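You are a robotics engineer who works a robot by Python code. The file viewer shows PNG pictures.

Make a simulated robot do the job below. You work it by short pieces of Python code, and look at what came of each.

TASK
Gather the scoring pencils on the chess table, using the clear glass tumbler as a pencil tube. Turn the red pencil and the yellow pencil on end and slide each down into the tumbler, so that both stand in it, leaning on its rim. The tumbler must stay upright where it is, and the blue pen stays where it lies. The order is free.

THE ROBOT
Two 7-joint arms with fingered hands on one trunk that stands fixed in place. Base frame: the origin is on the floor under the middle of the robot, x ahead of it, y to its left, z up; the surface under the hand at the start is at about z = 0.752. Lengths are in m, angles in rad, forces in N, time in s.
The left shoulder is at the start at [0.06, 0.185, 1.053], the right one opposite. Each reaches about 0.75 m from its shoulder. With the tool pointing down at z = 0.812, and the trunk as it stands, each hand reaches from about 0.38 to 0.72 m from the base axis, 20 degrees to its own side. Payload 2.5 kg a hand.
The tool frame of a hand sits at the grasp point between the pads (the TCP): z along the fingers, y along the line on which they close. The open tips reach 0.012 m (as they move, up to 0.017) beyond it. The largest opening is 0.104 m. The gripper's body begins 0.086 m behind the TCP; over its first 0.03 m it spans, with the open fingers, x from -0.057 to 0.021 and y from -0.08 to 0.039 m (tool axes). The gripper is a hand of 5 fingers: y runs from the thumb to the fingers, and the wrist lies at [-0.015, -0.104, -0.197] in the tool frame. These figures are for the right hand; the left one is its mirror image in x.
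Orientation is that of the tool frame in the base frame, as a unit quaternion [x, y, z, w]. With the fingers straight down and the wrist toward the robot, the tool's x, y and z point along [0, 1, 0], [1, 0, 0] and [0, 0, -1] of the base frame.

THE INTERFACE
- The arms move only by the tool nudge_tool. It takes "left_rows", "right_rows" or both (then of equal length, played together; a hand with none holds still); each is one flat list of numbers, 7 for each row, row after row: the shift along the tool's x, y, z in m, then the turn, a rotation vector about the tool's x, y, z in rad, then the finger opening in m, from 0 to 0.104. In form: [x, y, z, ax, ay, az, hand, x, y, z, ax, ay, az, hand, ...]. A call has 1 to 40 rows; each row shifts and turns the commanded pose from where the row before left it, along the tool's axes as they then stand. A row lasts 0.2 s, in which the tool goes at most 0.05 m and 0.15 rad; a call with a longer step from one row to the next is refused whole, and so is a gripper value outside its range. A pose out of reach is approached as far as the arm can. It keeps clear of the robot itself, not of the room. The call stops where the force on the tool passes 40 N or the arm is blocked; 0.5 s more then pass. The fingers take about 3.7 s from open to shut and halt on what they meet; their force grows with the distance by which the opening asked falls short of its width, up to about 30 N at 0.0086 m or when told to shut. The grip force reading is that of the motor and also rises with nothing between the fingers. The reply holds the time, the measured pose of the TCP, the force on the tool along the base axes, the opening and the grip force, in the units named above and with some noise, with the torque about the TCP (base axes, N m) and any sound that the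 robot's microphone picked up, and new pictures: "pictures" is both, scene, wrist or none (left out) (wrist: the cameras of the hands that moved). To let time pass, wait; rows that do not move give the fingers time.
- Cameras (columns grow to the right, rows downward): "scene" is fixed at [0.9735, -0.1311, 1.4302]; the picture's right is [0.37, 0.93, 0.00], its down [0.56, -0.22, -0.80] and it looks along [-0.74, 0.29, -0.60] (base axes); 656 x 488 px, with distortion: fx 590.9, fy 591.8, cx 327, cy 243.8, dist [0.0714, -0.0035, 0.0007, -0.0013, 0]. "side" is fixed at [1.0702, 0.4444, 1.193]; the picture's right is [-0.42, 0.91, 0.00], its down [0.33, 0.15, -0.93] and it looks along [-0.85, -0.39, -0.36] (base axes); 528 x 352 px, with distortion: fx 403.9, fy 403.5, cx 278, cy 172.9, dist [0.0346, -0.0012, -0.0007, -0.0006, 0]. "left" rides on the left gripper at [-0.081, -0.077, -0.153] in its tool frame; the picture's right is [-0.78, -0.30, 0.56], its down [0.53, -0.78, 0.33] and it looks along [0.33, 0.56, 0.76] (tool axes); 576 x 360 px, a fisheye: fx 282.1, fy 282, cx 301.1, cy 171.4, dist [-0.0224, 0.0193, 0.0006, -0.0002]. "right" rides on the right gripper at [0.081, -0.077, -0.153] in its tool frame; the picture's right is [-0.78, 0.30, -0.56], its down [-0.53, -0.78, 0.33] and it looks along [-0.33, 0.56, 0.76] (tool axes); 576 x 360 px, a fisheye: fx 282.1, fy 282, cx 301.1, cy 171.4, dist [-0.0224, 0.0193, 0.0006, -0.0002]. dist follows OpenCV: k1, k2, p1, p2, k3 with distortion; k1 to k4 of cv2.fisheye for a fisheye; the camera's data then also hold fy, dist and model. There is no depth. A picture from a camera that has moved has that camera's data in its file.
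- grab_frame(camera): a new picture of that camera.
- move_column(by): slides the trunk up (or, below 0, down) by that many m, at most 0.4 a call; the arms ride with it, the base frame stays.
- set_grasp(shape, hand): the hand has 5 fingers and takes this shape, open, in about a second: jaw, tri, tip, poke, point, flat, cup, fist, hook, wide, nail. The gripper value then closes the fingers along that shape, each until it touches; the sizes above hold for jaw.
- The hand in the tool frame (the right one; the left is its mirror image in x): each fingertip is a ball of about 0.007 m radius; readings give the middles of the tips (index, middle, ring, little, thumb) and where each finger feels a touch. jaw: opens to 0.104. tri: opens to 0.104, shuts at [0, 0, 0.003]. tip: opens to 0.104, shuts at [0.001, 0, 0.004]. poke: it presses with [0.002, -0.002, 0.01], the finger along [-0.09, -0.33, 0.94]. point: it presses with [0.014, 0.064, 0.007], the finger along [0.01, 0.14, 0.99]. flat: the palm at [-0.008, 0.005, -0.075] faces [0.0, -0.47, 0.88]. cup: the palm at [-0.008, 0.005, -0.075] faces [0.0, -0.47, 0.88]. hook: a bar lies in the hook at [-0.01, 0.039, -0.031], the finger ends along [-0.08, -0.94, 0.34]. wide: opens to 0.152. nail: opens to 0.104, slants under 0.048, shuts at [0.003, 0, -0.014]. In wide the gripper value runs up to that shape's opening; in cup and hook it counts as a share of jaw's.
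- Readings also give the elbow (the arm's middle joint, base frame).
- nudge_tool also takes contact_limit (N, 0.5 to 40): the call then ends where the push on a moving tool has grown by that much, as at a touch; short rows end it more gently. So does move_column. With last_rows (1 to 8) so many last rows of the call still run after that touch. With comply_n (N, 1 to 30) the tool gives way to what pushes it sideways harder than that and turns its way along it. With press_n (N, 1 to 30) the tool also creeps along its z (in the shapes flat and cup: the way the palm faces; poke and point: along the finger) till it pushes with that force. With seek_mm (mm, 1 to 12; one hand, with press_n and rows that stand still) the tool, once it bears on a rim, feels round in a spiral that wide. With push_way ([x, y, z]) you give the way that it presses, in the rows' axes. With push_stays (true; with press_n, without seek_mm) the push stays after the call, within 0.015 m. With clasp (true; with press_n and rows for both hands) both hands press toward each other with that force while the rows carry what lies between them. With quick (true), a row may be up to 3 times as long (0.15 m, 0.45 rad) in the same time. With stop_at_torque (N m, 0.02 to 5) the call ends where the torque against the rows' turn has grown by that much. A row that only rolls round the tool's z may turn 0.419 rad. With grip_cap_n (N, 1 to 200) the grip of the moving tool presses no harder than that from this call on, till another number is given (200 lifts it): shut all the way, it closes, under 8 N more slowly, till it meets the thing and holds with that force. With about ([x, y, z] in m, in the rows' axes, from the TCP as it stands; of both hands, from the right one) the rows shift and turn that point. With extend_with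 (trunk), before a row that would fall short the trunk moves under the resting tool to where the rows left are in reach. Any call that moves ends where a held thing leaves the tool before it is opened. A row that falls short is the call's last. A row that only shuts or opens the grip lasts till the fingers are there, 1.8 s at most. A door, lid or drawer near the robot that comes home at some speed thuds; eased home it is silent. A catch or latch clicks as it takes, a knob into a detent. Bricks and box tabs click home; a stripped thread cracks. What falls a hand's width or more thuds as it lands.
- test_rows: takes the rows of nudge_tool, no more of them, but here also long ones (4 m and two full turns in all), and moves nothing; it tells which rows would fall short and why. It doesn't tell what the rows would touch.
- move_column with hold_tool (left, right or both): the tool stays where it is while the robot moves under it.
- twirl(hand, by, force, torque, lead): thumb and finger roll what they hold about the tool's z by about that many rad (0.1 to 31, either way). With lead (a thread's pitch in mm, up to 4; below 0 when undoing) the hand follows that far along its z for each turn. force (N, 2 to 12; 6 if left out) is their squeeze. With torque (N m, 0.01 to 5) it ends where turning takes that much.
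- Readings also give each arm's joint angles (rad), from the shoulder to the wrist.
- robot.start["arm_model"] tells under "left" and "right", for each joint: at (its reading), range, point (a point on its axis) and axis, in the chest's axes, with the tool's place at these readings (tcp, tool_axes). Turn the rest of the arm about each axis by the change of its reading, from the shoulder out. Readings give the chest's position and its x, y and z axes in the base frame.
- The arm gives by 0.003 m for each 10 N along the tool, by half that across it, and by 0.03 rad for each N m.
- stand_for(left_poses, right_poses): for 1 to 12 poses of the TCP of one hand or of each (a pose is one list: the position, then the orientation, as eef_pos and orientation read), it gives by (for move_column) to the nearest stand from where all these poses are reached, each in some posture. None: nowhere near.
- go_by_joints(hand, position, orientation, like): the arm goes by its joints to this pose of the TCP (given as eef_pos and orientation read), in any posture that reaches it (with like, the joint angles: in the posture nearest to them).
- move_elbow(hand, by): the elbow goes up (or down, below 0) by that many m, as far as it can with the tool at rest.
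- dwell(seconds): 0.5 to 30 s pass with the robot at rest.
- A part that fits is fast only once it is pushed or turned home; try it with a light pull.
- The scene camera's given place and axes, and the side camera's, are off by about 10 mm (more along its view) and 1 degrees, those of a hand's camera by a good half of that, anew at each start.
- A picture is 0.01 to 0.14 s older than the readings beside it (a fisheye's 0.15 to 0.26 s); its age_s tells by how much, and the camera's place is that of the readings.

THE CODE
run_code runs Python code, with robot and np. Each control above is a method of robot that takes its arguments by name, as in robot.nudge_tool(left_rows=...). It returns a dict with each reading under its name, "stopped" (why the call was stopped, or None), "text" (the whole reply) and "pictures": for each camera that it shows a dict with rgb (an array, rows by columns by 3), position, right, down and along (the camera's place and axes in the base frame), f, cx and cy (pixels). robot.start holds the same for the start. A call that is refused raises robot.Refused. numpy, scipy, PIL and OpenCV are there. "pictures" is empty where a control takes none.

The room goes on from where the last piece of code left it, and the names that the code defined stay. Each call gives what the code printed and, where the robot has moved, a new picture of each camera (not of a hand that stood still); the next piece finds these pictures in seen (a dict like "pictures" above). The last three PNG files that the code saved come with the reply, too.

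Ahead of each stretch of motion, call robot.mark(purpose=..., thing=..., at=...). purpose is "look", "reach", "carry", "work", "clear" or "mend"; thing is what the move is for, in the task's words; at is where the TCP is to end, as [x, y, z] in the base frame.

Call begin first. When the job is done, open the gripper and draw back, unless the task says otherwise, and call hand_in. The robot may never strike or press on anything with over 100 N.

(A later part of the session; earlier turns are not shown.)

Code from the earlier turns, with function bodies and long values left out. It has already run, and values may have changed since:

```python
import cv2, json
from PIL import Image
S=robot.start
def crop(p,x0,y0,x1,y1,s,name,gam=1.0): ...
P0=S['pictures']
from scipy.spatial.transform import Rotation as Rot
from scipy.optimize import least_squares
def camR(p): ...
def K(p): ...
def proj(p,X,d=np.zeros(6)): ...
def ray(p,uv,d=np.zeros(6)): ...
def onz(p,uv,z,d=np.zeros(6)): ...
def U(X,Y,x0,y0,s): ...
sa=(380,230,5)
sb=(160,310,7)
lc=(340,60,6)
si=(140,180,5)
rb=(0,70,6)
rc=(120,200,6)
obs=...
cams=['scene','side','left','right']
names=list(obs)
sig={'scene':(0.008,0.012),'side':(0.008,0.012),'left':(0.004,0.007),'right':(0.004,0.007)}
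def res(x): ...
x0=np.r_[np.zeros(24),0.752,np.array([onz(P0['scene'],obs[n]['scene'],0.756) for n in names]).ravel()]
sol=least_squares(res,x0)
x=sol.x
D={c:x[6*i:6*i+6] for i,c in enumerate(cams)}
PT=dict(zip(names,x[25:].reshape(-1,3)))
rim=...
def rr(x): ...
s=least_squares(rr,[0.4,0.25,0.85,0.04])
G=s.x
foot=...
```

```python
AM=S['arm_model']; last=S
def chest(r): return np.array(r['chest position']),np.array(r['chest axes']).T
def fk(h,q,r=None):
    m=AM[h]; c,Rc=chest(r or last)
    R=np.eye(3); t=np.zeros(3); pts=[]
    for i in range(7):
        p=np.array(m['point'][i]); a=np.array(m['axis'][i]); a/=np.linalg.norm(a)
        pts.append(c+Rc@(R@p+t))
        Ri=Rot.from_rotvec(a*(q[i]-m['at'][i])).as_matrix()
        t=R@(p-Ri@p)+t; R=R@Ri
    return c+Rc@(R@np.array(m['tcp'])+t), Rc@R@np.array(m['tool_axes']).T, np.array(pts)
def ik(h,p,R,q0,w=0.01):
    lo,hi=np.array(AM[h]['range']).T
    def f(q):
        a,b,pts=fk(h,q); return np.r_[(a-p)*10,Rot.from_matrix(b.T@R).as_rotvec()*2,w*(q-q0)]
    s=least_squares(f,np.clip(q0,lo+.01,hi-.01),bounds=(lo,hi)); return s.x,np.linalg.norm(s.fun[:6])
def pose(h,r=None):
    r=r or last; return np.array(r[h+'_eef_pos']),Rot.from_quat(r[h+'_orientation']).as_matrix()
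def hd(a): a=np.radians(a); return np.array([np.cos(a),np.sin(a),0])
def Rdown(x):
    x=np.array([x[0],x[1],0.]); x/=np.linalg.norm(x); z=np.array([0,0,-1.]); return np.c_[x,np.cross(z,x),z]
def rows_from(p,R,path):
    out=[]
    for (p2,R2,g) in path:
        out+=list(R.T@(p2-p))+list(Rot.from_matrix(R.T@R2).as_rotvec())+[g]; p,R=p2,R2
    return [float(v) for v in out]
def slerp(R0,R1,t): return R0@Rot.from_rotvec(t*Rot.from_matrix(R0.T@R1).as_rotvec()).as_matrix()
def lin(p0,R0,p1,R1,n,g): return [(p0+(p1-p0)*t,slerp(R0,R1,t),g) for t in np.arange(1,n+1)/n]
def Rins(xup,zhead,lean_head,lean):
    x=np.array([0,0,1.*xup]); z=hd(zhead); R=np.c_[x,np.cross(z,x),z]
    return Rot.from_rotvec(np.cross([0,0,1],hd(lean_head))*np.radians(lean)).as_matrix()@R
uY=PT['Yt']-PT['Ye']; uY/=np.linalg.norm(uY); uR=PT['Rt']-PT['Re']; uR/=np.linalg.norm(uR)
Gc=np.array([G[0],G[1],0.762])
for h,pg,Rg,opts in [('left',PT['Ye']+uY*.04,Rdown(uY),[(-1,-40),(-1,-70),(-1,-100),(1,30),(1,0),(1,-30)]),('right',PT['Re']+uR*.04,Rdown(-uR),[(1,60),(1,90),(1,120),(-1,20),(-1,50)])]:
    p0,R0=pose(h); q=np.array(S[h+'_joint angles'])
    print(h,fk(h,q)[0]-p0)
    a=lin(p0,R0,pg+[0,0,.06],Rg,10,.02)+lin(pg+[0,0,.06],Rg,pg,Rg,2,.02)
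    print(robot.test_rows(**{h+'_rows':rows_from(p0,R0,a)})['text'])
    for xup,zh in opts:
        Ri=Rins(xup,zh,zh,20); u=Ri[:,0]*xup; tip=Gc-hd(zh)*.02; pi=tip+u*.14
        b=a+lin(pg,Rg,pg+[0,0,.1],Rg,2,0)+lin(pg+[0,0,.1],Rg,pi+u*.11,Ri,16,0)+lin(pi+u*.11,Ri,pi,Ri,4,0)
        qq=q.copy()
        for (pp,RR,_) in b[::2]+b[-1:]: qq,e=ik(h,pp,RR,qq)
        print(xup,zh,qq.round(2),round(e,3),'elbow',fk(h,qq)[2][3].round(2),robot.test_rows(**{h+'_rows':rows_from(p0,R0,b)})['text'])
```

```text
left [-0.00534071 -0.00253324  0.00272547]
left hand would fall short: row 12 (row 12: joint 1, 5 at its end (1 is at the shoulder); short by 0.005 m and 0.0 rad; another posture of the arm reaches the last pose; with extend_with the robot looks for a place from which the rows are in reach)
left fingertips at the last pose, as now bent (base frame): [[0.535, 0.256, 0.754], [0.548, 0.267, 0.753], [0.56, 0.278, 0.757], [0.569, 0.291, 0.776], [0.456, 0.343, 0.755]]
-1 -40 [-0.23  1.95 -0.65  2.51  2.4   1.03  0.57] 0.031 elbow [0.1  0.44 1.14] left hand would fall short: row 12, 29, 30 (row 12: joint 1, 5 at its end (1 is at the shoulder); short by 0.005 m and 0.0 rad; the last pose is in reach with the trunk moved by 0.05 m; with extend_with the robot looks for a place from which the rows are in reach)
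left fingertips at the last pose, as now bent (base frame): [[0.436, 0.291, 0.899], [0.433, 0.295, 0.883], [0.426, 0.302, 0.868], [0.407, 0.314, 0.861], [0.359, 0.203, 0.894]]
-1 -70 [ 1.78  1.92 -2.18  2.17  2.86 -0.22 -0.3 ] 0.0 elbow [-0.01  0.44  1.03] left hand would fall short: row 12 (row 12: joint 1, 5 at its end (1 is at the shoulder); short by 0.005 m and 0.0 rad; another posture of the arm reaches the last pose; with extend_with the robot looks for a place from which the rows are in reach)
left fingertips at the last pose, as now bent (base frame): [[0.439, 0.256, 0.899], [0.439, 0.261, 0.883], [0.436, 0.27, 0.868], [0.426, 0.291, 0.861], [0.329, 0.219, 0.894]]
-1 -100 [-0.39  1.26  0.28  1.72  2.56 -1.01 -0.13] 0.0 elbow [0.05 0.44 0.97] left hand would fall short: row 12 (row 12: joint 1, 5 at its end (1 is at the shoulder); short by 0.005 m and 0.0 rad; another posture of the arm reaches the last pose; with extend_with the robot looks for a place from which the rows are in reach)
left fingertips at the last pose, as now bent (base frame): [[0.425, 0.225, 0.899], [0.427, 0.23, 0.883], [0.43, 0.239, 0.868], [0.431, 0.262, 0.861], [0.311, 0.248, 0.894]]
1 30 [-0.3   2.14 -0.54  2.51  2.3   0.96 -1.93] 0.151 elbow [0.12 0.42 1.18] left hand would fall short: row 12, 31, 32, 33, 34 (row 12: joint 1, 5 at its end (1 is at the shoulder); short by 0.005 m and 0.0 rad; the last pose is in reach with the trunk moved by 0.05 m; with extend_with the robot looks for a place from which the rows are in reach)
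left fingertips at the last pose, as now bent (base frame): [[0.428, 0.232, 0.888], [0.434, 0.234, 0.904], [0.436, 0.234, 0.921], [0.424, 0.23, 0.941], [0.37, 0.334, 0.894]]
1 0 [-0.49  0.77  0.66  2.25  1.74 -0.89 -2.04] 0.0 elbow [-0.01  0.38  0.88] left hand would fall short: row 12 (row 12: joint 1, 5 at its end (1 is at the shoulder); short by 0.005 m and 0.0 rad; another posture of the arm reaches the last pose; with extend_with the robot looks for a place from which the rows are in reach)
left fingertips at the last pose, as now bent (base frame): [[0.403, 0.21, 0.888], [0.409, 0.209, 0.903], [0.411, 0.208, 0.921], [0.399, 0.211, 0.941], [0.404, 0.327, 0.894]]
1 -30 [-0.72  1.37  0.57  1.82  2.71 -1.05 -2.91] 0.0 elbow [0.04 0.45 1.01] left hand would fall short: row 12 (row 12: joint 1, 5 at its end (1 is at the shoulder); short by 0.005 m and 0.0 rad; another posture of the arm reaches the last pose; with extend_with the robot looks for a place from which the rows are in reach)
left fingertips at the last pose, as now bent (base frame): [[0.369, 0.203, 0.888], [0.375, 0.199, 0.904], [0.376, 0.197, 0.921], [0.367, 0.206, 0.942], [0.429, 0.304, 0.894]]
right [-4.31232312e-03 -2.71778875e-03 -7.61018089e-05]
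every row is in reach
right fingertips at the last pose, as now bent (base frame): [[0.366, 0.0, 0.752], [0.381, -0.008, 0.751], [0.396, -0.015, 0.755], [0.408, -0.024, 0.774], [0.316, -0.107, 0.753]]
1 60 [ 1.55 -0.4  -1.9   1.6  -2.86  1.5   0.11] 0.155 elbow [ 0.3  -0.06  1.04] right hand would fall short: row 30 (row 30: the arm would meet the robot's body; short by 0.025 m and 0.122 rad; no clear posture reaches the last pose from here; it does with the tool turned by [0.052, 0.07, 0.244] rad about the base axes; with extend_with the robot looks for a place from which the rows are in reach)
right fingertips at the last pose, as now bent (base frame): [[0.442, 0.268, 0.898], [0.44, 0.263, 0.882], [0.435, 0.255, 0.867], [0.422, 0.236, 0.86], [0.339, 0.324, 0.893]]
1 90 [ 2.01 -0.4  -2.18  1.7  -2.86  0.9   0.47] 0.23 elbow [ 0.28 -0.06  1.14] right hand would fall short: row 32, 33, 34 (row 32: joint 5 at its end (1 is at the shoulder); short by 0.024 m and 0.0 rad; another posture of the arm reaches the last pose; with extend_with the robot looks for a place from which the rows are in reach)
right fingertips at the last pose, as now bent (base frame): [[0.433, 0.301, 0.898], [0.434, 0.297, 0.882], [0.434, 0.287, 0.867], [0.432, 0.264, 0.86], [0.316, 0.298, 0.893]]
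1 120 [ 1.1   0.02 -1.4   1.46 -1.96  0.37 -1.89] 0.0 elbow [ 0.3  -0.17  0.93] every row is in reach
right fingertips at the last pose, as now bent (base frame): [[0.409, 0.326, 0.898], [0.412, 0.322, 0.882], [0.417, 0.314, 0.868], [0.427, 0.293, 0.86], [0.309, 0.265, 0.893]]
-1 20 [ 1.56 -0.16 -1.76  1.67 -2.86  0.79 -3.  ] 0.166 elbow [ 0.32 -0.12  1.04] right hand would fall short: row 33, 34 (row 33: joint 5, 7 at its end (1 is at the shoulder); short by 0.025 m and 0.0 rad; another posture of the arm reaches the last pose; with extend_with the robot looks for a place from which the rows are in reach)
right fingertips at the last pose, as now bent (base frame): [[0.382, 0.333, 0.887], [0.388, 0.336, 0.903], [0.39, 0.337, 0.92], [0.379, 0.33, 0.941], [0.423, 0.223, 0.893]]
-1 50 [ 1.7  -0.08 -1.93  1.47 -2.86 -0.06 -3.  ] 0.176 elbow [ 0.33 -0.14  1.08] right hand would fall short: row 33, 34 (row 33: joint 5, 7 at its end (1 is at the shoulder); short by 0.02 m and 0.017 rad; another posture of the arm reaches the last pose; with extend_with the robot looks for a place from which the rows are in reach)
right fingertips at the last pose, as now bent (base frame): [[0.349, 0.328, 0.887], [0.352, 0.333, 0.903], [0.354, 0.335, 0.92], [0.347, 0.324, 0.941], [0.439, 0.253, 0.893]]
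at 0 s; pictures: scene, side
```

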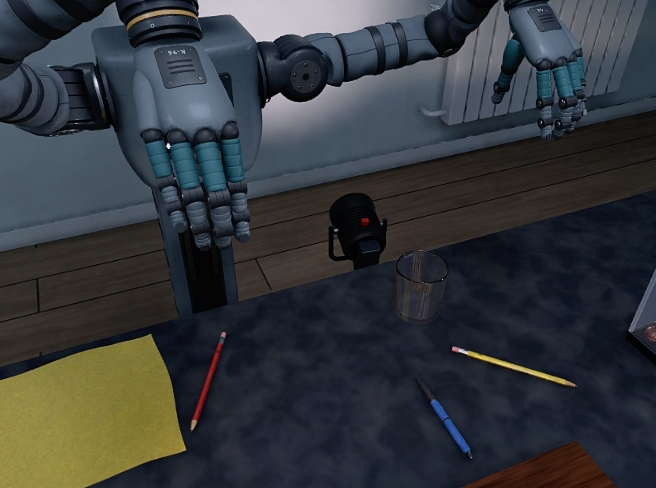

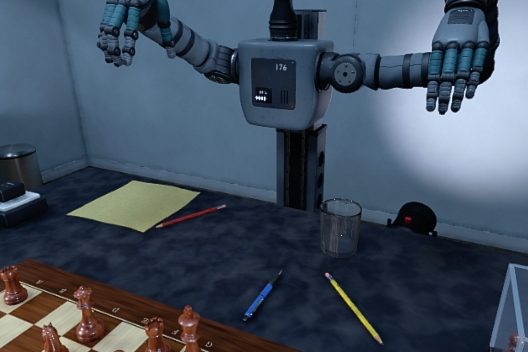

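```python
def ik_el(h,p,R,ez,q0):
    lo,hi=np.array(AM[h]['range']).T
    def f(q):
        a,b,pts=fk(h,q); return np.r_[(a-p)*10,Rot.from_matrix(b.T@R).as_rotvec()*2,(pts[3,2]-ez)*1.0]
    s=least_squares(f,np.clip(q0,lo+.01,hi-.01),bounds=(lo,hi),max_nfev=60); return s.x,np.linalg.norm(s.fun[:6])
qL=np.array([0.5,0.8,0.5,1.5,1.6,-1,0]); qR=np.array([1.1,0.3,-1,1.5,-1.7,1,-2])
def survey(h,p,R,lab):
    print(lab)
    for ez in [.88,.93,.98,1.03,1.08]:
        q,e=ik_el(h,p,R,ez,qL if h=='left' else qR); pts=fk(h,q)[2]
        print('   ',q.round(2),round(e,3),'el',pts[3].round(2),'wr',pts[5].round(2))
survey('left',PT['Ye']+uY*.04-[0,0,.014],Rdown(uY),'L grasp')
for xup,zh in [(-1,-70),(-1,-100),(1,0),(1,-20)]:
    Ri=Rins(xup,zh,zh,20); u=Ri[:,0]*xup; tip=Gc-hd(zh)*.02; pi=tip+u*.14
    survey('left',pi,Ri,f'L ins {xup} {zh}')
survey('right',PT['Re']+uR*.04-[0,0,.014],Rdown(-uR),'R grasp')
for xup,zh in [(1,90),(1,110),(1,130)]:
    Ri=Rins(xup,zh,zh,20); u=Ri[:,0]*xup; tip=Gc-hd(zh)*.02; pi=tip+u*.14
    survey('right',pi,Ri,f'R ins {xup} {zh}')
```

```text
L grasp
    [ 0.56  0.64 -0.06  1.29  1.1  -1.45 -0.86] 0.0 el [0.19 0.35 0.88] wr [0.44 0.39 0.94]
    [ 0.69  0.92 -0.56  1.29  1.47 -1.16 -0.77] 0.0 el [0.18 0.39 0.93] wr [0.44 0.39 0.94]
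    [ 0.99  1.07 -1.13  1.29  1.78 -0.92 -0.79] 0.0 el [0.19 0.41 0.98] wr [0.44 0.39 0.94]
    [ 1.45  1.09 -1.83  1.29  2.15 -0.71 -0.9 ] 0.0 el [0.2  0.42 1.03] wr [0.44 0.39 0.94]
    [ 1.83  0.95 -2.49  1.29  2.74 -0.55 -1.24] 0.0 el [0.22 0.4  1.08] wr [0.44 0.39 0.94]
L ins -1 -70
    [-0.53  0.74  0.63  2.17  1.69 -0.78  0.62] 0.0 el [-0.02  0.38  0.88] wr [0.22 0.39 0.95]
    [-0.74  0.93  0.65  2.17  1.87 -0.54  0.53] 0.0 el [-0.03  0.41  0.93] wr [0.22 0.39 0.95]
    [-1.    1.09  0.75  2.17  2.19 -0.34  0.3 ] 0.0 el [-0.03  0.43  0.98] wr [0.22 0.39 0.95]
    [-1.15  1.16  0.83  2.17  2.45 -0.27  0.08] 0.002 el [-0.02  0.44  1.  ] wr [0.22 0.39 0.95]
    [-1.15  1.16  0.83  2.17  2.45 -0.27  0.08] 0.005 el [-0.02  0.44  1.  ] wr [0.22 0.39 0.95]
L ins -1 -100
    [-0.1   0.85  0.42  1.72  2.06 -1.35  0.19] 0.0 el [0.06 0.39 0.88] wr [0.3  0.45 0.95]
    [-0.25  1.08  0.32  1.72  2.32 -1.14  0.03] 0.0 el [0.05 0.43 0.93] wr [0.3  0.45 0.95]
    [-0.42  1.28  0.28  1.72  2.6  -0.99 -0.17] 0.0 el [0.05 0.45 0.98] wr [0.3  0.45 0.95]
    [-0.7   1.45  0.4   1.72  2.86 -0.92 -0.37] 0.001 el [0.06 0.45 1.02] wr [0.3  0.45 0.95]
    [-0.72  1.45  0.42  1.73  2.86 -0.92 -0.37] 0.009 el [0.06 0.45 1.02] wr [0.3  0.45 0.95]
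L ins 1 0
    [-0.48  0.76  0.66  2.25  1.74 -0.9  -2.04] 0.0 el [-0.01  0.38  0.88] wr [0.22 0.37 0.98]
    [-0.7   0.94  0.7   2.25  1.9  -0.66 -2.13] 0.0 el [-0.02  0.41  0.93] wr [0.22 0.37 0.98]
    [-0.98  1.1   0.83  2.25  2.14 -0.46 -2.31] 0.0 el [-0.02  0.43  0.98] wr [0.22 0.37 0.98]
    [-1.15  1.16  0.93  2.25  2.32 -0.38 -2.45] 0.002 el [-0.02  0.44  1.  ] wr [0.22 0.37 0.98]
    [-1.15  1.16  0.93  2.25  2.32 -0.38 -2.45] 0.005 el [-0.02  0.44  1.  ] wr [0.23 0.37 0.98]
L ins 1 -20
    [-0.25  0.83  0.56  1.97  2.04 -1.26 -2.35] 0.0 el [0.03 0.39 0.88] wr [0.27 0.42 0.98]
    [-0.46  1.04  0.56  1.97  2.25 -1.05 -2.5 ] 0.0 el [0.02 0.42 0.93] wr [0.27 0.42 0.98]
    [-0.74  1.21  0.66  1.97  2.5  -0.9  -2.69] 0.0 el [0.01 0.44 0.98] wr [0.27 0.42 0.98]
    [-1.15  1.33  0.93  1.97  2.74 -0.81 -2.9 ] 0.0 el [0.02 0.45 1.02] wr [0.27 0.42 0.98]
    [-1.15  1.33  0.93  1.97  2.74 -0.81 -2.9 ] 0.004 el [0.02 0.45 1.02] wr [0.27 0.42 0.98]
R grasp
    [ 0.8   0.89 -1.18  2.2  -2.17  1.01 -3.  ] 0.017 el [ 0.2  -0.38  0.93] wr [ 0.31 -0.15  0.94]
    [ 0.84  0.9  -1.22  2.19 -2.15  0.98 -3.  ] 0.002 el [ 0.2  -0.38  0.94] wr [ 0.31 -0.15  0.94]
    [ 1.15  0.93 -1.57  2.19 -2.15  0.81 -2.86] 0.0 el [ 0.22 -0.39  0.98] wr [ 0.31 -0.15  0.94]
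    [ 1.49  0.89 -1.97  2.19 -2.19  0.63 -2.67] 0.0 el [ 0.24 -0.38  1.03] wr [ 0.31 -0.15  0.94]
    [ 1.77  0.77 -2.31  2.19 -2.33  0.44 -2.38] 0.0 el [ 0.26 -0.36  1.08] wr [ 0.31 -0.15  0.94]
R ins 1 90
    [ 1.16 -0.06 -1.47  1.67 -2.86  0.88 -0.79] 0.291 el [ 0.31 -0.15  0.95] wr [0.3  0.1  0.98]
    [ 1.4  -0.09 -1.69  1.68 -2.86  0.89 -0.45] 0.276 el [ 0.32 -0.14  1.01] wr [0.29 0.11 0.98]
    [ 1.63 -0.17 -1.89  1.69 -2.86  0.9  -0.11] 0.259 el [ 0.32 -0.12  1.06] wr [0.28 0.12 0.98]
    [ 1.89 -0.32 -2.1   1.7  -2.86  0.9   0.28] 0.239 el [ 0.3  -0.08  1.12] wr [0.26 0.12 0.97]
    [ 2.   -0.4  -2.18  1.7  -2.86  0.9   0.47] 0.23 el [ 0.28 -0.06  1.14] wr [0.26 0.12 0.97]
R ins 1 110
    [ 0.85 -0.04 -1.19  1.59 -2.51  0.61 -1.61] 0.0 el [ 0.27 -0.16  0.88] wr [0.33 0.08 0.95]
    [ 1.09  0.03 -1.45  1.59 -2.65  0.46 -1.16] 0.0 el [ 0.3  -0.17  0.93] wr [0.33 0.08 0.95]
    [ 1.27  0.03 -1.64  1.59 -2.86  0.39 -0.73] 0.003 el [ 0.32 -0.17  0.97] wr [0.33 0.08 0.95]
    [ 1.3   0.03 -1.67  1.59 -2.86  0.38 -0.7 ] 0.02 el [ 0.32 -0.17  0.98] wr [0.34 0.08 0.95]
    [ 1.33  0.02 -1.69  1.58 -2.86  0.37 -0.67] 0.037 el [ 0.32 -0.17  0.99] wr [0.34 0.08 0.95]
R ins 1 130
    [ 0.81 -0.17 -0.91  1.29 -1.78  0.84 -2.57] 0.0 el [ 0.26 -0.12  0.88] wr [0.4  0.08 0.95]
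    [ 1.08 -0.03 -1.3   1.29 -1.37  0.53 -2.57] 0.0 el [ 0.3  -0.16  0.93] wr [0.4  0.08 0.95]
    [ 1.3  -0.01 -1.61  1.29 -0.83  0.32 -2.83] 0.0 el [ 0.32 -0.16  0.98] wr [0.4  0.08 0.95]
    [ 1.37 -0.01 -1.71  1.3  -0.57  0.27 -3.  ] 0.009 el [ 0.32 -0.16  1.  ] wr [0.4  0.08 0.95]
    [ 1.39 -0.01 -1.72  1.3  -0.56  0.26 -3.  ] 0.022 el [ 0.32 -0.16  1.  ] wr [0.4  0.08 0.95]
at 0 s; pictures: none, as the robot has not moved
```

```python
pgR=PT['Re']+uR*.038
robot.mark(purpose='reach',thing='red pencil',at=[float(pgR[0]),float(pgR[1]),0.75])
last=robot.set_grasp(shape='nail',hand='right'); print(last['text'])
f=robot.grab_frame(camera='scene')['pictures']['scene']; crop(f,100,0,300,260,4,'a.png',0.7)
f=robot.grab_frame(camera='side')['pictures']['side']; crop(f,70,0,220,90,7,'b.png',0.7)
```

```text
time_s: 0.9
left_eef_pos: [0.3644, 0.4119, 1.0604]
left_orientation: [0.707, 0.707, -0.001, 0.001]
left_force: [0.3, 0.4, -0.4]
left_moment: [0.01, -0.01, 0.02]
left_gripper_width: 0.1037
left_gripper_force: 0.0
left_shape: jaw
left_fingertips: [[-0.0057, 0.058, 0.0031], [0.0113, 0.058, 0.0041], [0.0273, 0.0598, 0.0004], [0.043, 0.0569, -0.0188], [0.0, -0.0591, 0.0029]]
left_joint angles: [0.054, 1.628, 0.726, 1.726, 1.639, -1.695, 0.194]
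left_elbow: [0.0711, 0.4575, 1.0841]
right_eef_pos: [0.5018, -0.0496, 1.12]
right_orientation: [0.707, 0.707, -0.002, 0.0]
right_force: [-0.7, -0.4, 0.2]
right_moment: [0.0, 0.01, 0.0]
right_gripper_width: 0.1034
right_gripper_force: 0.0
right_shape: nail
right_fingertips: [[0.0003, 0.0584, 0.0035], [-0.009, -0.0042, -0.0417], [-0.0251, -0.0081, -0.0498], [-0.0362, -0.0085, -0.0559], [-0.0002, -0.0589, 0.0016]]
right_joint angles: [2.101, 0.346, -1.339, 1.304, -1.73, 1.728, -2.208]
right_elbow: [0.2811, -0.2576, 1.1905]
trunk travel left (down, up): [-0.608, 0.242]
chest position: [0.0031, 0.0018, 1.0526]
chest axes: [[1.0, 0.0, -0.0031], [0.0, 1.0, -0.0018], [0.0031, 0.0018, 1.0]]
at 1 s; pictures: scene, side, a.png, b.png
```

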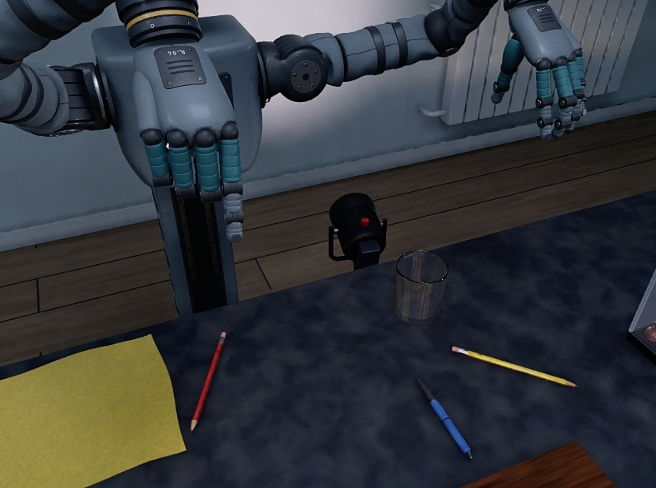

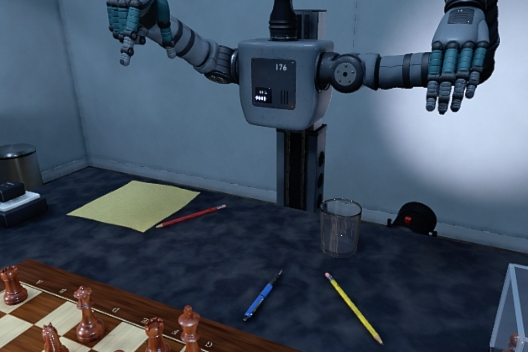

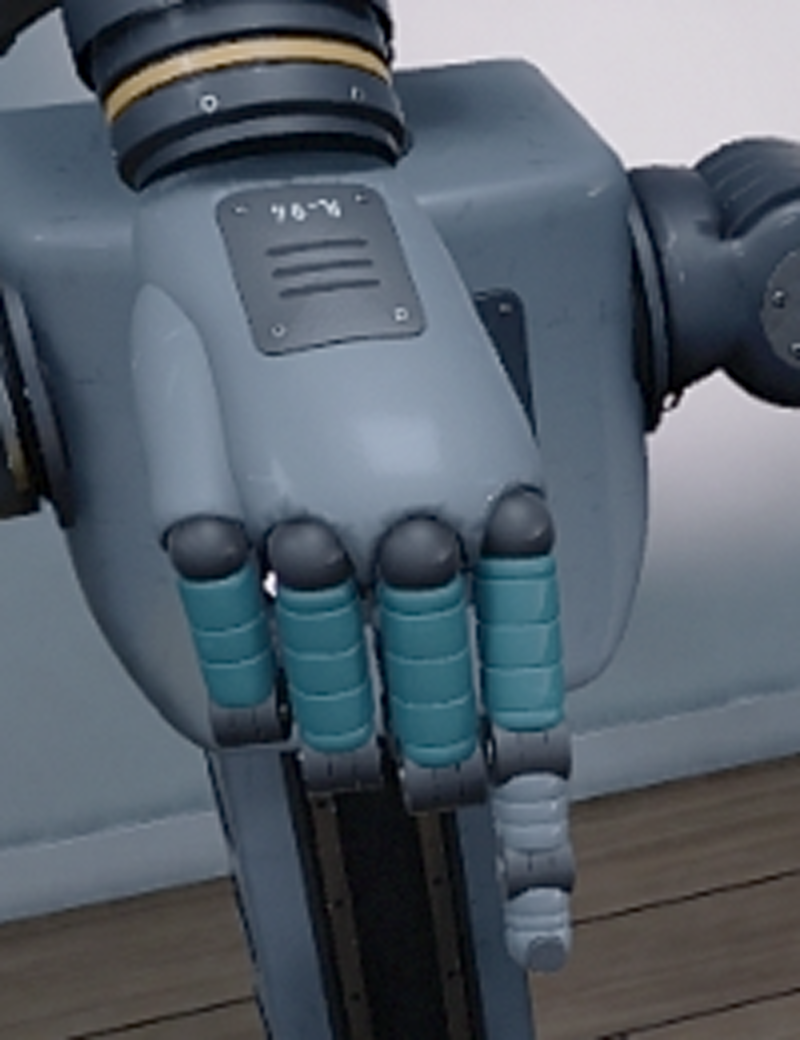

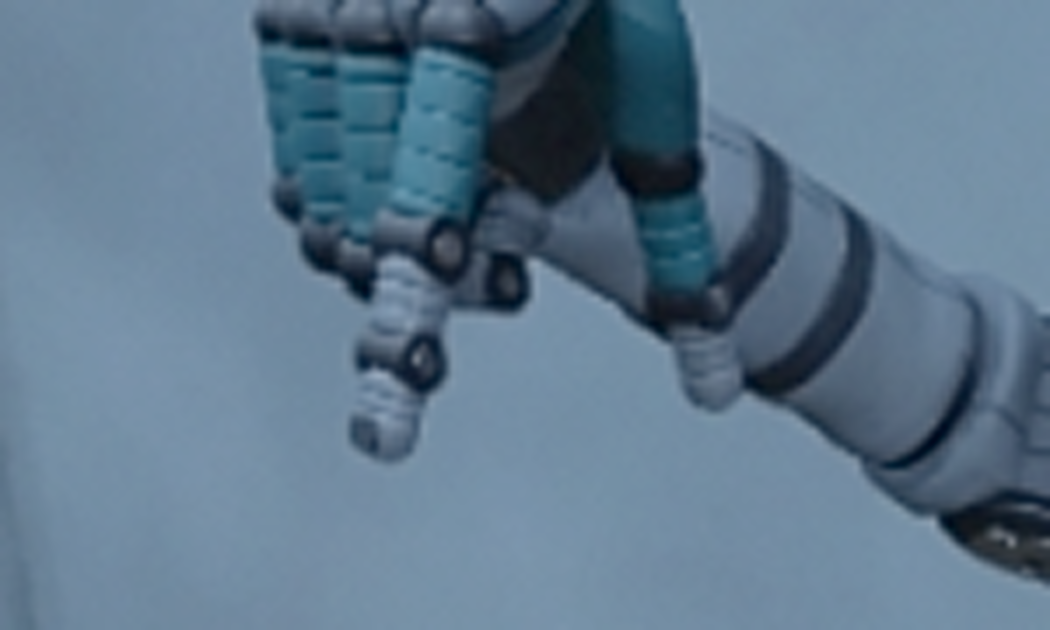

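```python
fl={'left':[U(*q,*lc) for q in [(713,845),(830,725),(935,830),(760,748),(905,760),(922,880)]],'scene':[U(*q,*sa) for q in [(200,450),(140,438),(265,428)]],'side':[U(*q,*si) for q in [(1020,366),(1060,352),(940,357)]]}
def rr2(x):
    return [np.linalg.norm(onz(P0[c],uv,x[0],D[c])[:2]-G[:2])-x[1] for c,l in fl.items() for uv in l]
s=least_squares(rr2,[.76,.032]); print('floor',s.x,np.round(s.fun,4))
pgY=PT['Ye']+uY*.118; pgY[2]=.746
survey('left',pgY,Rdown(uY),'L grasp')
survey('left',pgY+[-.02,0,.15],Rdown(uY),'L high')
for zh,lh in [(0,25),(-10,25),(10,25)]:
    Ri=Rins(1,zh,lh,25); u=Ri[:,0]; tip=Gc-hd(lh)*.02; pi=tip+u*.118+Ri[:,2]*.013
    survey('left',pi,Ri,f'L ins {zh}'); survey('left',pi+u*.12,Ri,f'L above {zh}')
print(robot.stand_for(left_poses=[list(map(float,np.r_[pgY,Rot.from_matrix(Rdown(uY)).as_quat()]))])['text'])
p0,R0=pose('left')
print(robot.test_rows(left_rows=rows_from(p0,R0,lin(p0,R0,pgY+[0,0,.06],Rdown(uY),12,.02)+[(pgY,Rdown(uY),.02)]))['text'])
```

```text
floor [0.76076395 0.03178667] [-0.0016  0.0014  0.0006  0.0004  0.0014 -0.0018 -0.0004  0.0003 -0.0013
 -0.0006 -0.001   0.0027]
L grasp
    [ 1.    0.46  0.28  0.61  0.62 -1.49 -1.31] 0.018 el [0.27 0.31 0.94] wr [0.49 0.44 0.94]
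    [ 1.01  0.47  0.27  0.57  0.62 -1.48 -1.32] 0.004 el [0.27 0.31 0.94] wr [0.49 0.44 0.94]
    [ 1.16  0.76 -1.03  0.56  1.81 -1.17 -1.21] 0.0 el [0.25 0.36 0.98] wr [0.49 0.44 0.94]
    [ 1.51  0.75 -2.23  0.56  2.86 -0.97 -1.42] 0.0 el [0.27 0.36 1.03] wr [0.49 0.44 0.94]
    [ 1.53  0.76 -2.24  0.59  2.86 -0.95 -1.42] 0.011 el [0.27 0.36 1.03] wr [0.49 0.44 0.94]
L high
    [ 1.14  0.51  0.22  0.94  0.67 -1.88 -1.05] 0.018 el [0.28 0.32 0.97] wr [0.47 0.44 1.09]
    [ 1.14  0.52  0.22  0.93  0.66 -1.88 -1.05] 0.009 el [0.28 0.32 0.97] wr [0.47 0.44 1.09]
    [ 1.14  0.64 -0.04  0.92  0.95 -1.79 -0.96] 0.0 el [0.26 0.35 0.98] wr [0.47 0.44 1.09]
    [ 1.37  0.95 -0.95  0.92  1.69 -1.43 -0.87] 0.0 el [0.23 0.39 1.03] wr [0.47 0.44 1.09]
    [ 1.76  1.   -1.75  0.92  2.18 -1.21 -0.96] 0.0 el [0.22 0.4  1.08] wr [0.47 0.44 1.09]
L ins 0
    [-0.49  0.77  0.57  2.09  1.93 -0.81 -2.16] 0.0 el [-0.01  0.38  0.88] wr [0.24 0.39 0.93]
    [-0.69  0.97  0.57  2.09  2.19 -0.6  -2.34] 0.0 el [-0.02  0.41  0.93] wr [0.24 0.39 0.93]
    [-0.94  1.14  0.65  2.09  2.61 -0.44 -2.68] 0.0 el [-0.01  0.44  0.98] wr [0.24 0.39 0.93]
    [-1.1   1.22  0.74  2.09  2.86 -0.4  -2.9 ] 0.005 el [-0.01  0.44  1.  ] wr [0.24 0.39 0.94]
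    [-1.11  1.22  0.76  2.1   2.86 -0.4  -2.89] 0.013 el [-0.01  0.44  1.  ] wr [0.24 0.39 0.94]
L above 0
    [ 0.06  0.83  0.56  1.99  1.73 -1.15 -1.74] 0.0 el [0.09 0.39 0.88] wr [0.28 0.42 1.04]
    [-0.19  1.06  0.57  1.99  1.95 -0.87 -1.83] 0.0 el [0.05 0.43 0.93] wr [0.28 0.42 1.04]
    [-0.52  1.24  0.71  1.99  2.2  -0.67 -1.99] 0.0 el [0.04 0.44 0.98] wr [0.28 0.42 1.04]
    [-1.14  1.36  1.17  1.99  2.55 -0.52 -2.27] 0.0 el [0.03 0.45 1.03] wr [0.28 0.42 1.04]
    [-1.15  1.37  1.18  1.99  2.56 -0.52 -2.27] 0.003 el [0.03 0.45 1.03] wr [0.28 0.42 1.04]
L ins -10
    [-0.41  0.8   0.53  1.92  2.17 -0.99 -2.38] 0.0 el [0.   0.39 0.88] wr [0.25 0.42 0.92]
    [-0.59  1.01  0.49  1.92  2.47 -0.81 -2.6 ] 0.0 el [-0.    0.42  0.93] wr [0.25 0.42 0.92]
    [-0.83  1.2   0.54  1.92  2.83 -0.7  -2.89] 0.0 el [0.01 0.44 0.98] wr [0.25 0.42 0.92]
    [-0.86  1.21  0.56  1.92  2.86 -0.69 -2.91] 0.007 el [0.01 0.44 0.98] wr [0.25 0.42 0.92]
    [-0.87  1.22  0.57  1.92  2.86 -0.69 -2.91] 0.015 el [0.01 0.44 0.99] wr [0.25 0.42 0.92]
L above -10
    [ 0.13  0.82  0.53  1.82  1.93 -1.26 -1.94] 0.0 el [0.1  0.39 0.88] wr [0.3  0.44 1.03]
    [-0.1   1.07  0.48  1.82  2.21 -1.   -2.09] 0.0 el [0.07 0.43 0.93] wr [0.3  0.44 1.03]
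    [-0.38  1.26  0.55  1.82  2.51 -0.84 -2.3 ] 0.0 el [0.05 0.45 0.98] wr [0.3  0.44 1.03]
    [-1.    1.42  0.99  1.82  2.86 -0.74 -2.57] 0.0 el [0.04 0.45 1.03] wr [0.3  0.44 1.03]
    [-1.04  1.42  1.03  1.82  2.86 -0.74 -2.57] 0.008 el [0.04 0.45 1.03] wr [0.3  0.44 1.03]
L ins 10
    [-0.54  0.75  0.57  2.25  1.56 -0.69 -1.83] 0.0 el [-0.02  0.38  0.88] wr [0.22 0.36 0.95]
    [-0.73  0.94  0.59  2.25  1.68 -0.45 -1.85] 0.0 el [-0.03  0.41  0.93] wr [0.22 0.36 0.95]
    [-0.98  1.12  0.68  2.25  1.91 -0.22 -2.  ] 0.0 el [-0.02  0.43  0.98] wr [0.22 0.36 0.95]
    [-1.15  1.2   0.78  2.25  2.27 -0.13 -2.31] 0.002 el [-0.01  0.44  1.  ] wr [0.22 0.36 0.95]
    [-1.15  1.2   0.78  2.25  2.27 -0.13 -2.31] 0.005 el [-0.01  0.44  1.01] wr [0.22 0.36 0.95]
L above 10
    [ 0.03  0.84  0.55  2.14  1.47 -1.11 -1.51] 0.0 el [0.08 0.39 0.88] wr [0.27 0.38 1.06]
    [-0.21  1.06  0.59  2.14  1.6  -0.83 -1.5 ] 0.0 el [0.05 0.43 0.93] wr [0.27 0.38 1.06]
    [-0.55  1.23  0.77  2.14  1.74 -0.6  -1.53] 0.0 el [0.03 0.44 0.98] wr [0.27 0.38 1.06]
    [-1.15  1.35  1.23  2.14  1.94 -0.4  -1.64] 0.0 el [0.02 0.45 1.03] wr [0.27 0.38 1.06]
    [-1.15  1.35  1.23  2.14  1.94 -0.4  -1.64] 0.003 el [0.02 0.45 1.03] wr [0.27 0.38 1.06]
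by: None
left hand would fall short: row 12, 13 (row 12: joint 1, 5 at its end (1 is at the shoulder); short by 0.028 m and 0.07 rad; another posture of the arm reaches the last pose; with extend_with the robot looks for a place from which the rows are in reach)
left fingertips at the last pose, as now bent (base frame): [[0.59, 0.312, 0.744], [0.603, 0.324, 0.743], [0.616, 0.335, 0.747], [0.624, 0.348, 0.766], [0.512, 0.399, 0.745]]
at 1 s; pictures: scene, side
```

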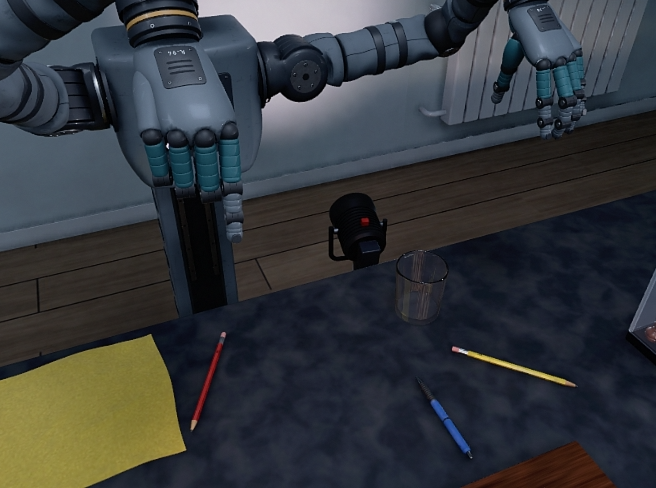

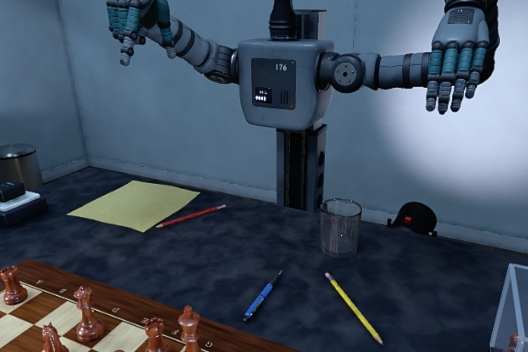

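```python
def PQ(p,R): return list(map(float,np.r_[p,Rot.from_matrix(R).as_quat()]))
for s_ in [.04,.09,.10,.11,.118]:
    out=[]
    for z in [.746,.77,.82,.89]:
        p=PT['Ye']+uY*s_; p[2]=z
        out.append(robot.stand_for(left_poses=[PQ(p,Rdown(uY))])['text'])
    print(s_,out)
```

```text
0.04 ['by: -0.1', 'by: -0.1', 'by: 0.0', 'by: 0.0']
0.09 ['by: -0.1', 'by: -0.1', 'by: 0.0', 'by: 0.0']
0.1 ['by: -0.1', 'by: -0.1', 'by: 0.0', 'by: 0.0']
0.11 ['by: -0.1', 'by: -0.1', 'by: 0.0', 'by: 0.0']
0.118 ['by: None', 'by: None', 'by: None', 'by: None']
at 1 s; pictures: scene, side
```

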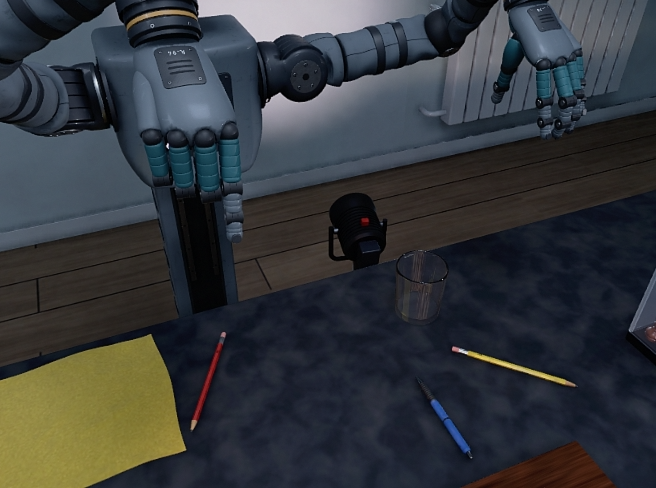

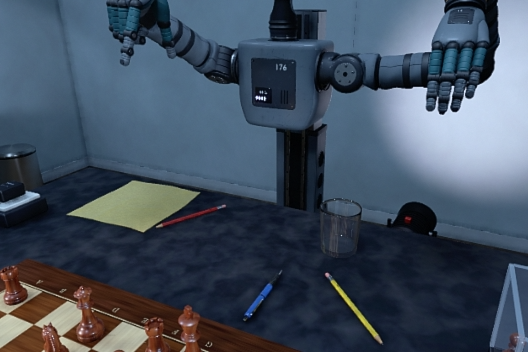

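```python
def bez(P,t):
    P=[np.array(p,float) for p in P]
    while len(P)>1: P=[a+(b-a)*t for a,b in zip(P[:-1],P[1:])]
    return P[0]
def ss(t): t=np.clip(t,0,1); return t*t*(3-2*t)
def T(h,path,start=None):
    p0,R0=start or pose(h)
    return robot.test_rows(**{h+'_rows':rows_from(p0,R0,path)})['text'].split('\n')[0]
p0,R0=pose('left'); RgY=Rdown(uY)
for s_ in [.11,.118]:
    pg=PT['Ye']+uY*s_; pg[2]=.744
    for c1 in [[.365,.41,.88],[.42,.41,.9],[.5,.42,.95],[.55,.38,1.06],[.45,.33,.95]]:
        path=[(bez([p0,c1,pg+[0,0,.12],pg],t),slerp(R0,RgY,ss(t/.85)),.02) for t in np.arange(1,17)/16]
        print(s_,c1,T('left',path))
```

```text
0.11 [0.365, 0.41, 0.88] every row is in reach
0.11 [0.42, 0.41, 0.9] every row is in reach
0.11 [0.5, 0.42, 0.95] left hand would fall short: row 12, 13, 14, 15, 16 (row 12: joint 1, 5 at its end (1 is at the shoulder); short by 0.005 m and 0.017 rad; another posture of the arm reaches the last pose; with extend_with the robot looks for a place from which the rows are in reach)
0.11 [0.55, 0.38, 1.06] left hand would fall short: row 13, 14, 15, 16 (row 13: joint 1, 5 at its end (1 is at the shoulder); short by 0.027 m and 0.035 rad; another posture of the arm reaches the last pose; with extend_with the robot looks for a place from which the rows are in reach)
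0.11 [0.45, 0.33, 0.95] left hand would fall short: row 13, 14, 15, 16 (row 13: joint 1, 5 at its end (1 is at the shoulder); short by 0.014 m and 0.017 rad; another posture of the arm reaches the last pose; with extend_with the robot looks for a place from which the rows are in reach)
0.118 [0.365, 0.41, 0.88] every row is in reach
0.118 [0.42, 0.41, 0.9] every row is in reach
0.118 [0.5, 0.42, 0.95] left hand would fall short: row 12, 13, 14, 15, 16 (row 12: joint 1, 5 at its end (1 is at the shoulder); short by 0.012 m and 0.017 rad; another posture of the arm reaches the last pose; with extend_with the robot looks for a place from which the rows are in reach)
0.118 [0.55, 0.38, 1.06] left hand would fall short: row 12, 13, 14, 15, 16 (row 12: joint 1, 5 at its end (1 is at the shoulder); short by 0.01 m and 0.017 rad; another posture of the arm reaches the last pose; with extend_with the robot looks for a place from which the rows are in reach)
0.118 [0.45, 0.33, 0.95] left hand would fall short: row 13, 14, 15, 16 (row 13: joint 1, 5 at its end (1 is at the shoulder); short by 0.021 m and 0.017 rad; another posture of the arm reaches the last pose; with extend_with the robot looks for a place from which the rows are in reach)
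at 1 s; pictures: scene, side
```

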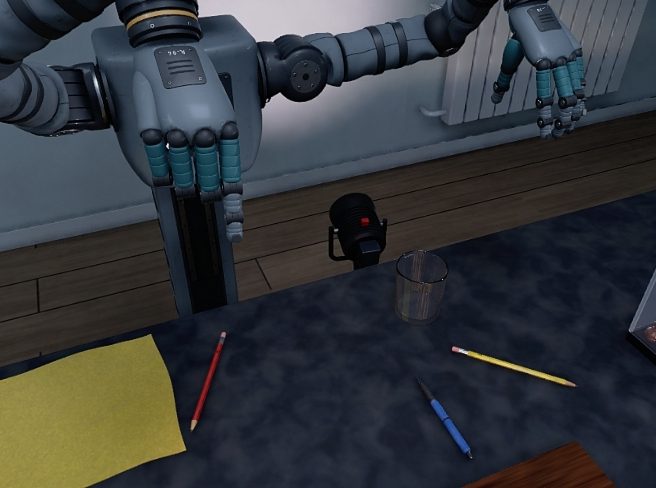

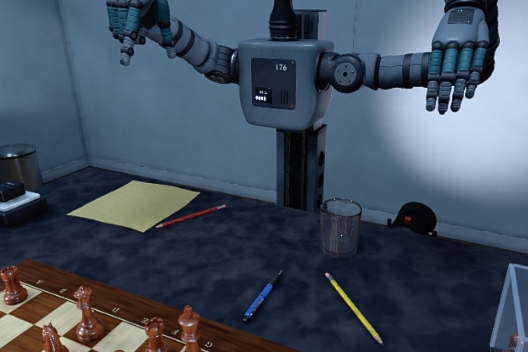

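```python
sY=.115
pg=PT['Ye']+uY*(sY+.003); pg[2]=.744
hov=pg+[0,0,.045]
app=[(bez([p0,[.365,.41,.88],hov+[-.03,.01,.07],hov],t),slerp(R0,RgY,ss(t/.95)),.02) for t in np.arange(1,13)/12]
for zh,lh in [(0,25),(10,25),(15,30),(20,30)]:
    Ri=Rins(1,zh,lh,25); u=Ri[:,0]; tip=Gc-hd(lh)*.02; pi=tip+u*(sY+.003)+Ri[:,2]*.013
    ab=pi+u*.11
    l=pg+[0,0,.06]
    path=app+[(pg,RgY,.02),(l,RgY,0)]+[(bez([l,l+[0,0,.12],ab+u*.07,ab],t),slerp(RgY,Ri,ss(t)),0) for t in np.arange(1,17)/16]+lin(ab,Ri,pi,Ri,4,0)+lin(pi,Ri,pi-Ri[:,2]*.04,Ri,2,0.03)
    print(zh,lh,T('left',path))
print([proj(P0['side'],[.552,.535,z],D['side']).round() for z in (.752,.85,.87,.89)])
```

```text
0 25 every row is in reach
10 25 every row is in reach
15 30 every row is in reach
20 30 left hand would fall short: row 36 (row 36: joint 4 at its end (1 is at the shoulder); short by 0.007 m and 0.0 rad; the last pose is in reach with the trunk moved by 0.05 m; with extend_with the robot looks for a place from which the rows are in reach)
[array([[489., 355.]]), array([[503., 296.]]), array([[506., 284.]]), array([[509., 270.]])]
at 1 s; pictures: scene, side
```

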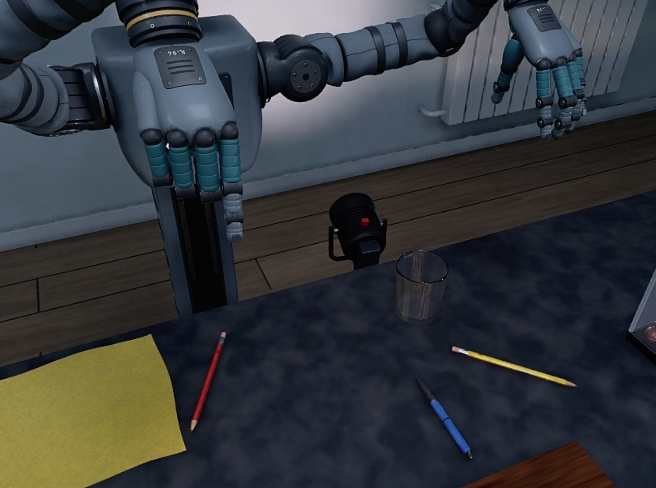

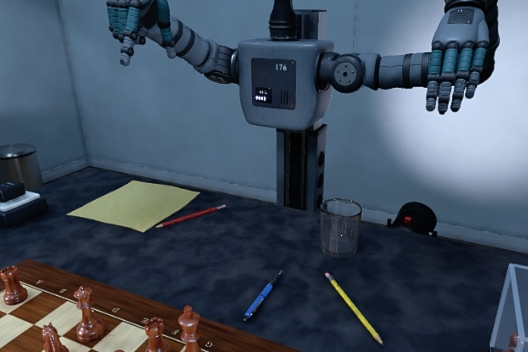

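```python
def go(h,path,start=None,show=True,**kw):
    global last
    p0,R0=start or pose(h)
    rows=rows_from(p0,R0,path); A=np.array(rows).reshape(-1,7)
    ms,mr=np.linalg.norm(A[:,:3],axis=1).max(),np.linalg.norm(A[:,3:6],axis=1).max()
    assert ms<.05 and mr<.15,(ms,mr)
    last=robot.nudge_tool(**{h+'_rows':rows},**kw)
    if show:
        o='right' if h=='left' else 'left'
        print('\n'.join(l for l in last['text'].split('\n') if not l.startswith(o+'_') and not l.startswith('chest a')))
        print('stopped:',last['stopped'],'aim',path[-1][0].round(4))
    return last
n=16
ts=[.6*ss(t)+.4*t for t in np.arange(1,n+1)/n]
p0,R0=pose('left')
app=[(bez([p0,[.365,.41,.88],hov+[-.03,.01,.07],hov],t),slerp(R0,RgY,ss(t/.95)),.02) for t in ts]
r=T('left',app+[(pg,RgY,.02)]); print(r); assert r.startswith('every')
robot.mark(purpose='reach',thing='yellow pencil',at=[float(v) for v in pg])
last=robot.set_grasp(shape='nail',hand='left')
go('left',app);
```

```text
every row is in reach
time_s: 6.4
left_eef_pos: [0.5543, 0.3558, 0.7905]
left_orientation: [0.925, 0.38, 0.0, 0.0]
left_force: [0.1, 0.0, 0.1]
left_moment: [-0.03, -0.01, -0.03]
left_gripper_width: 0.0202
left_gripper_force: 0.0
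left_shape: nail
left_fingertips: [[-0.0035, 0.0166, -0.0139], [0.0087, -0.0042, -0.047], [0.0248, -0.0068, -0.0548], [0.0361, -0.0085, -0.062], [-0.0035, -0.0182, -0.0153]]
left_joint angles: [1.026, 0.737, -0.435, 0.78, 1.316, -1.408, -1.054]
left_elbow: [0.245, 0.3602, 0.9619]
left joints allow a turn about the tool's z of: [0.175, -2.618]
trunk travel left (down, up): [-0.608, 0.242]
chest position: [0.0049, 0.0016, 1.0513]
stopped: None aim [0.5563 0.3577 0.789 ]
at 6 s; pictures: scene, left, side
```

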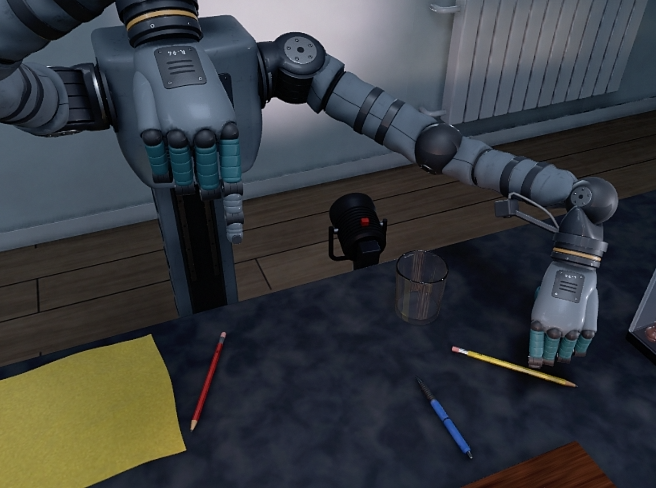

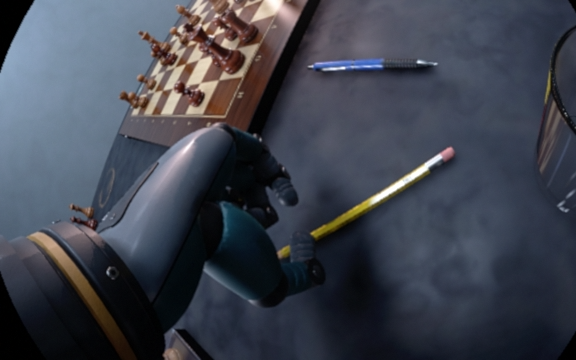

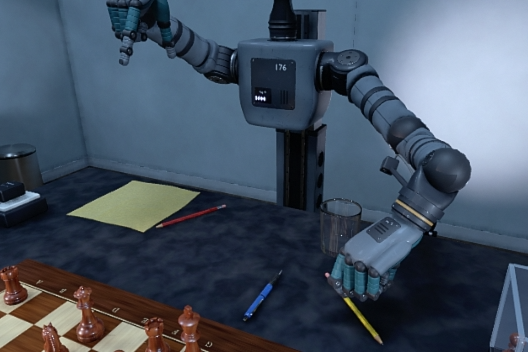

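```python
def grab(c): return robot.grab_frame(camera=c)['pictures'][c]
def tips(h,r=None):
    r=r or last; p,R=pose(h,r); return np.array(r[h+'_fingertips'])@R.T+p
def over(p,d,pts,x0,y0,x1,y1,s,name,gam=.7,balls=[]):
    im=p['rgb'][y0:y1,x0:x1]; im=(255*(im/255.)**gam).astype(np.uint8)
    im=cv2.resize(im,None,fx=s,fy=s,interpolation=cv2.INTER_CUBIC)
    f=lambda uv:tuple(int(round(v)) for v in ((uv-[x0,y0]+.5)*s-.5))
    for X in pts: cv2.circle(im,f(proj(p,X,d)[0]),2,(0,255,0),-1)
    for X in balls: cv2.circle(im,f(proj(p,X,d)[0]),int(.007/np.linalg.norm(X-p['position'])*p['f']*s),(255,0,255),1)
    Image.fromarray(im).save(name)
g=robot.grab_frame(camera='left'); print(g['text'])
P1={c:grab(c) for c in ['left','scene','side']}; r1=last
print(P1['left']['position'], pose('left')[0]+pose('left')[1]@[-.081,-.077,-.153])
pts=list(PT.values()); tp=tips('left')[[0,4]]
over(P1['left'],D['left'],pts,250,40,480,290,5,'a.png',balls=tp)
over(P1['scene'],D['scene'],pts,440,300,610,400,7,'b.png',balls=tp)
over(P1['side'],D['side'],pts,300,230,420,352,8,'c.png',balls=tp)
```

```text
taken
[0.442  0.3547 0.9416] [0.44256257 0.35362138 0.9435    ]
at 6 s; pictures: a.png, b.png, c.png
```

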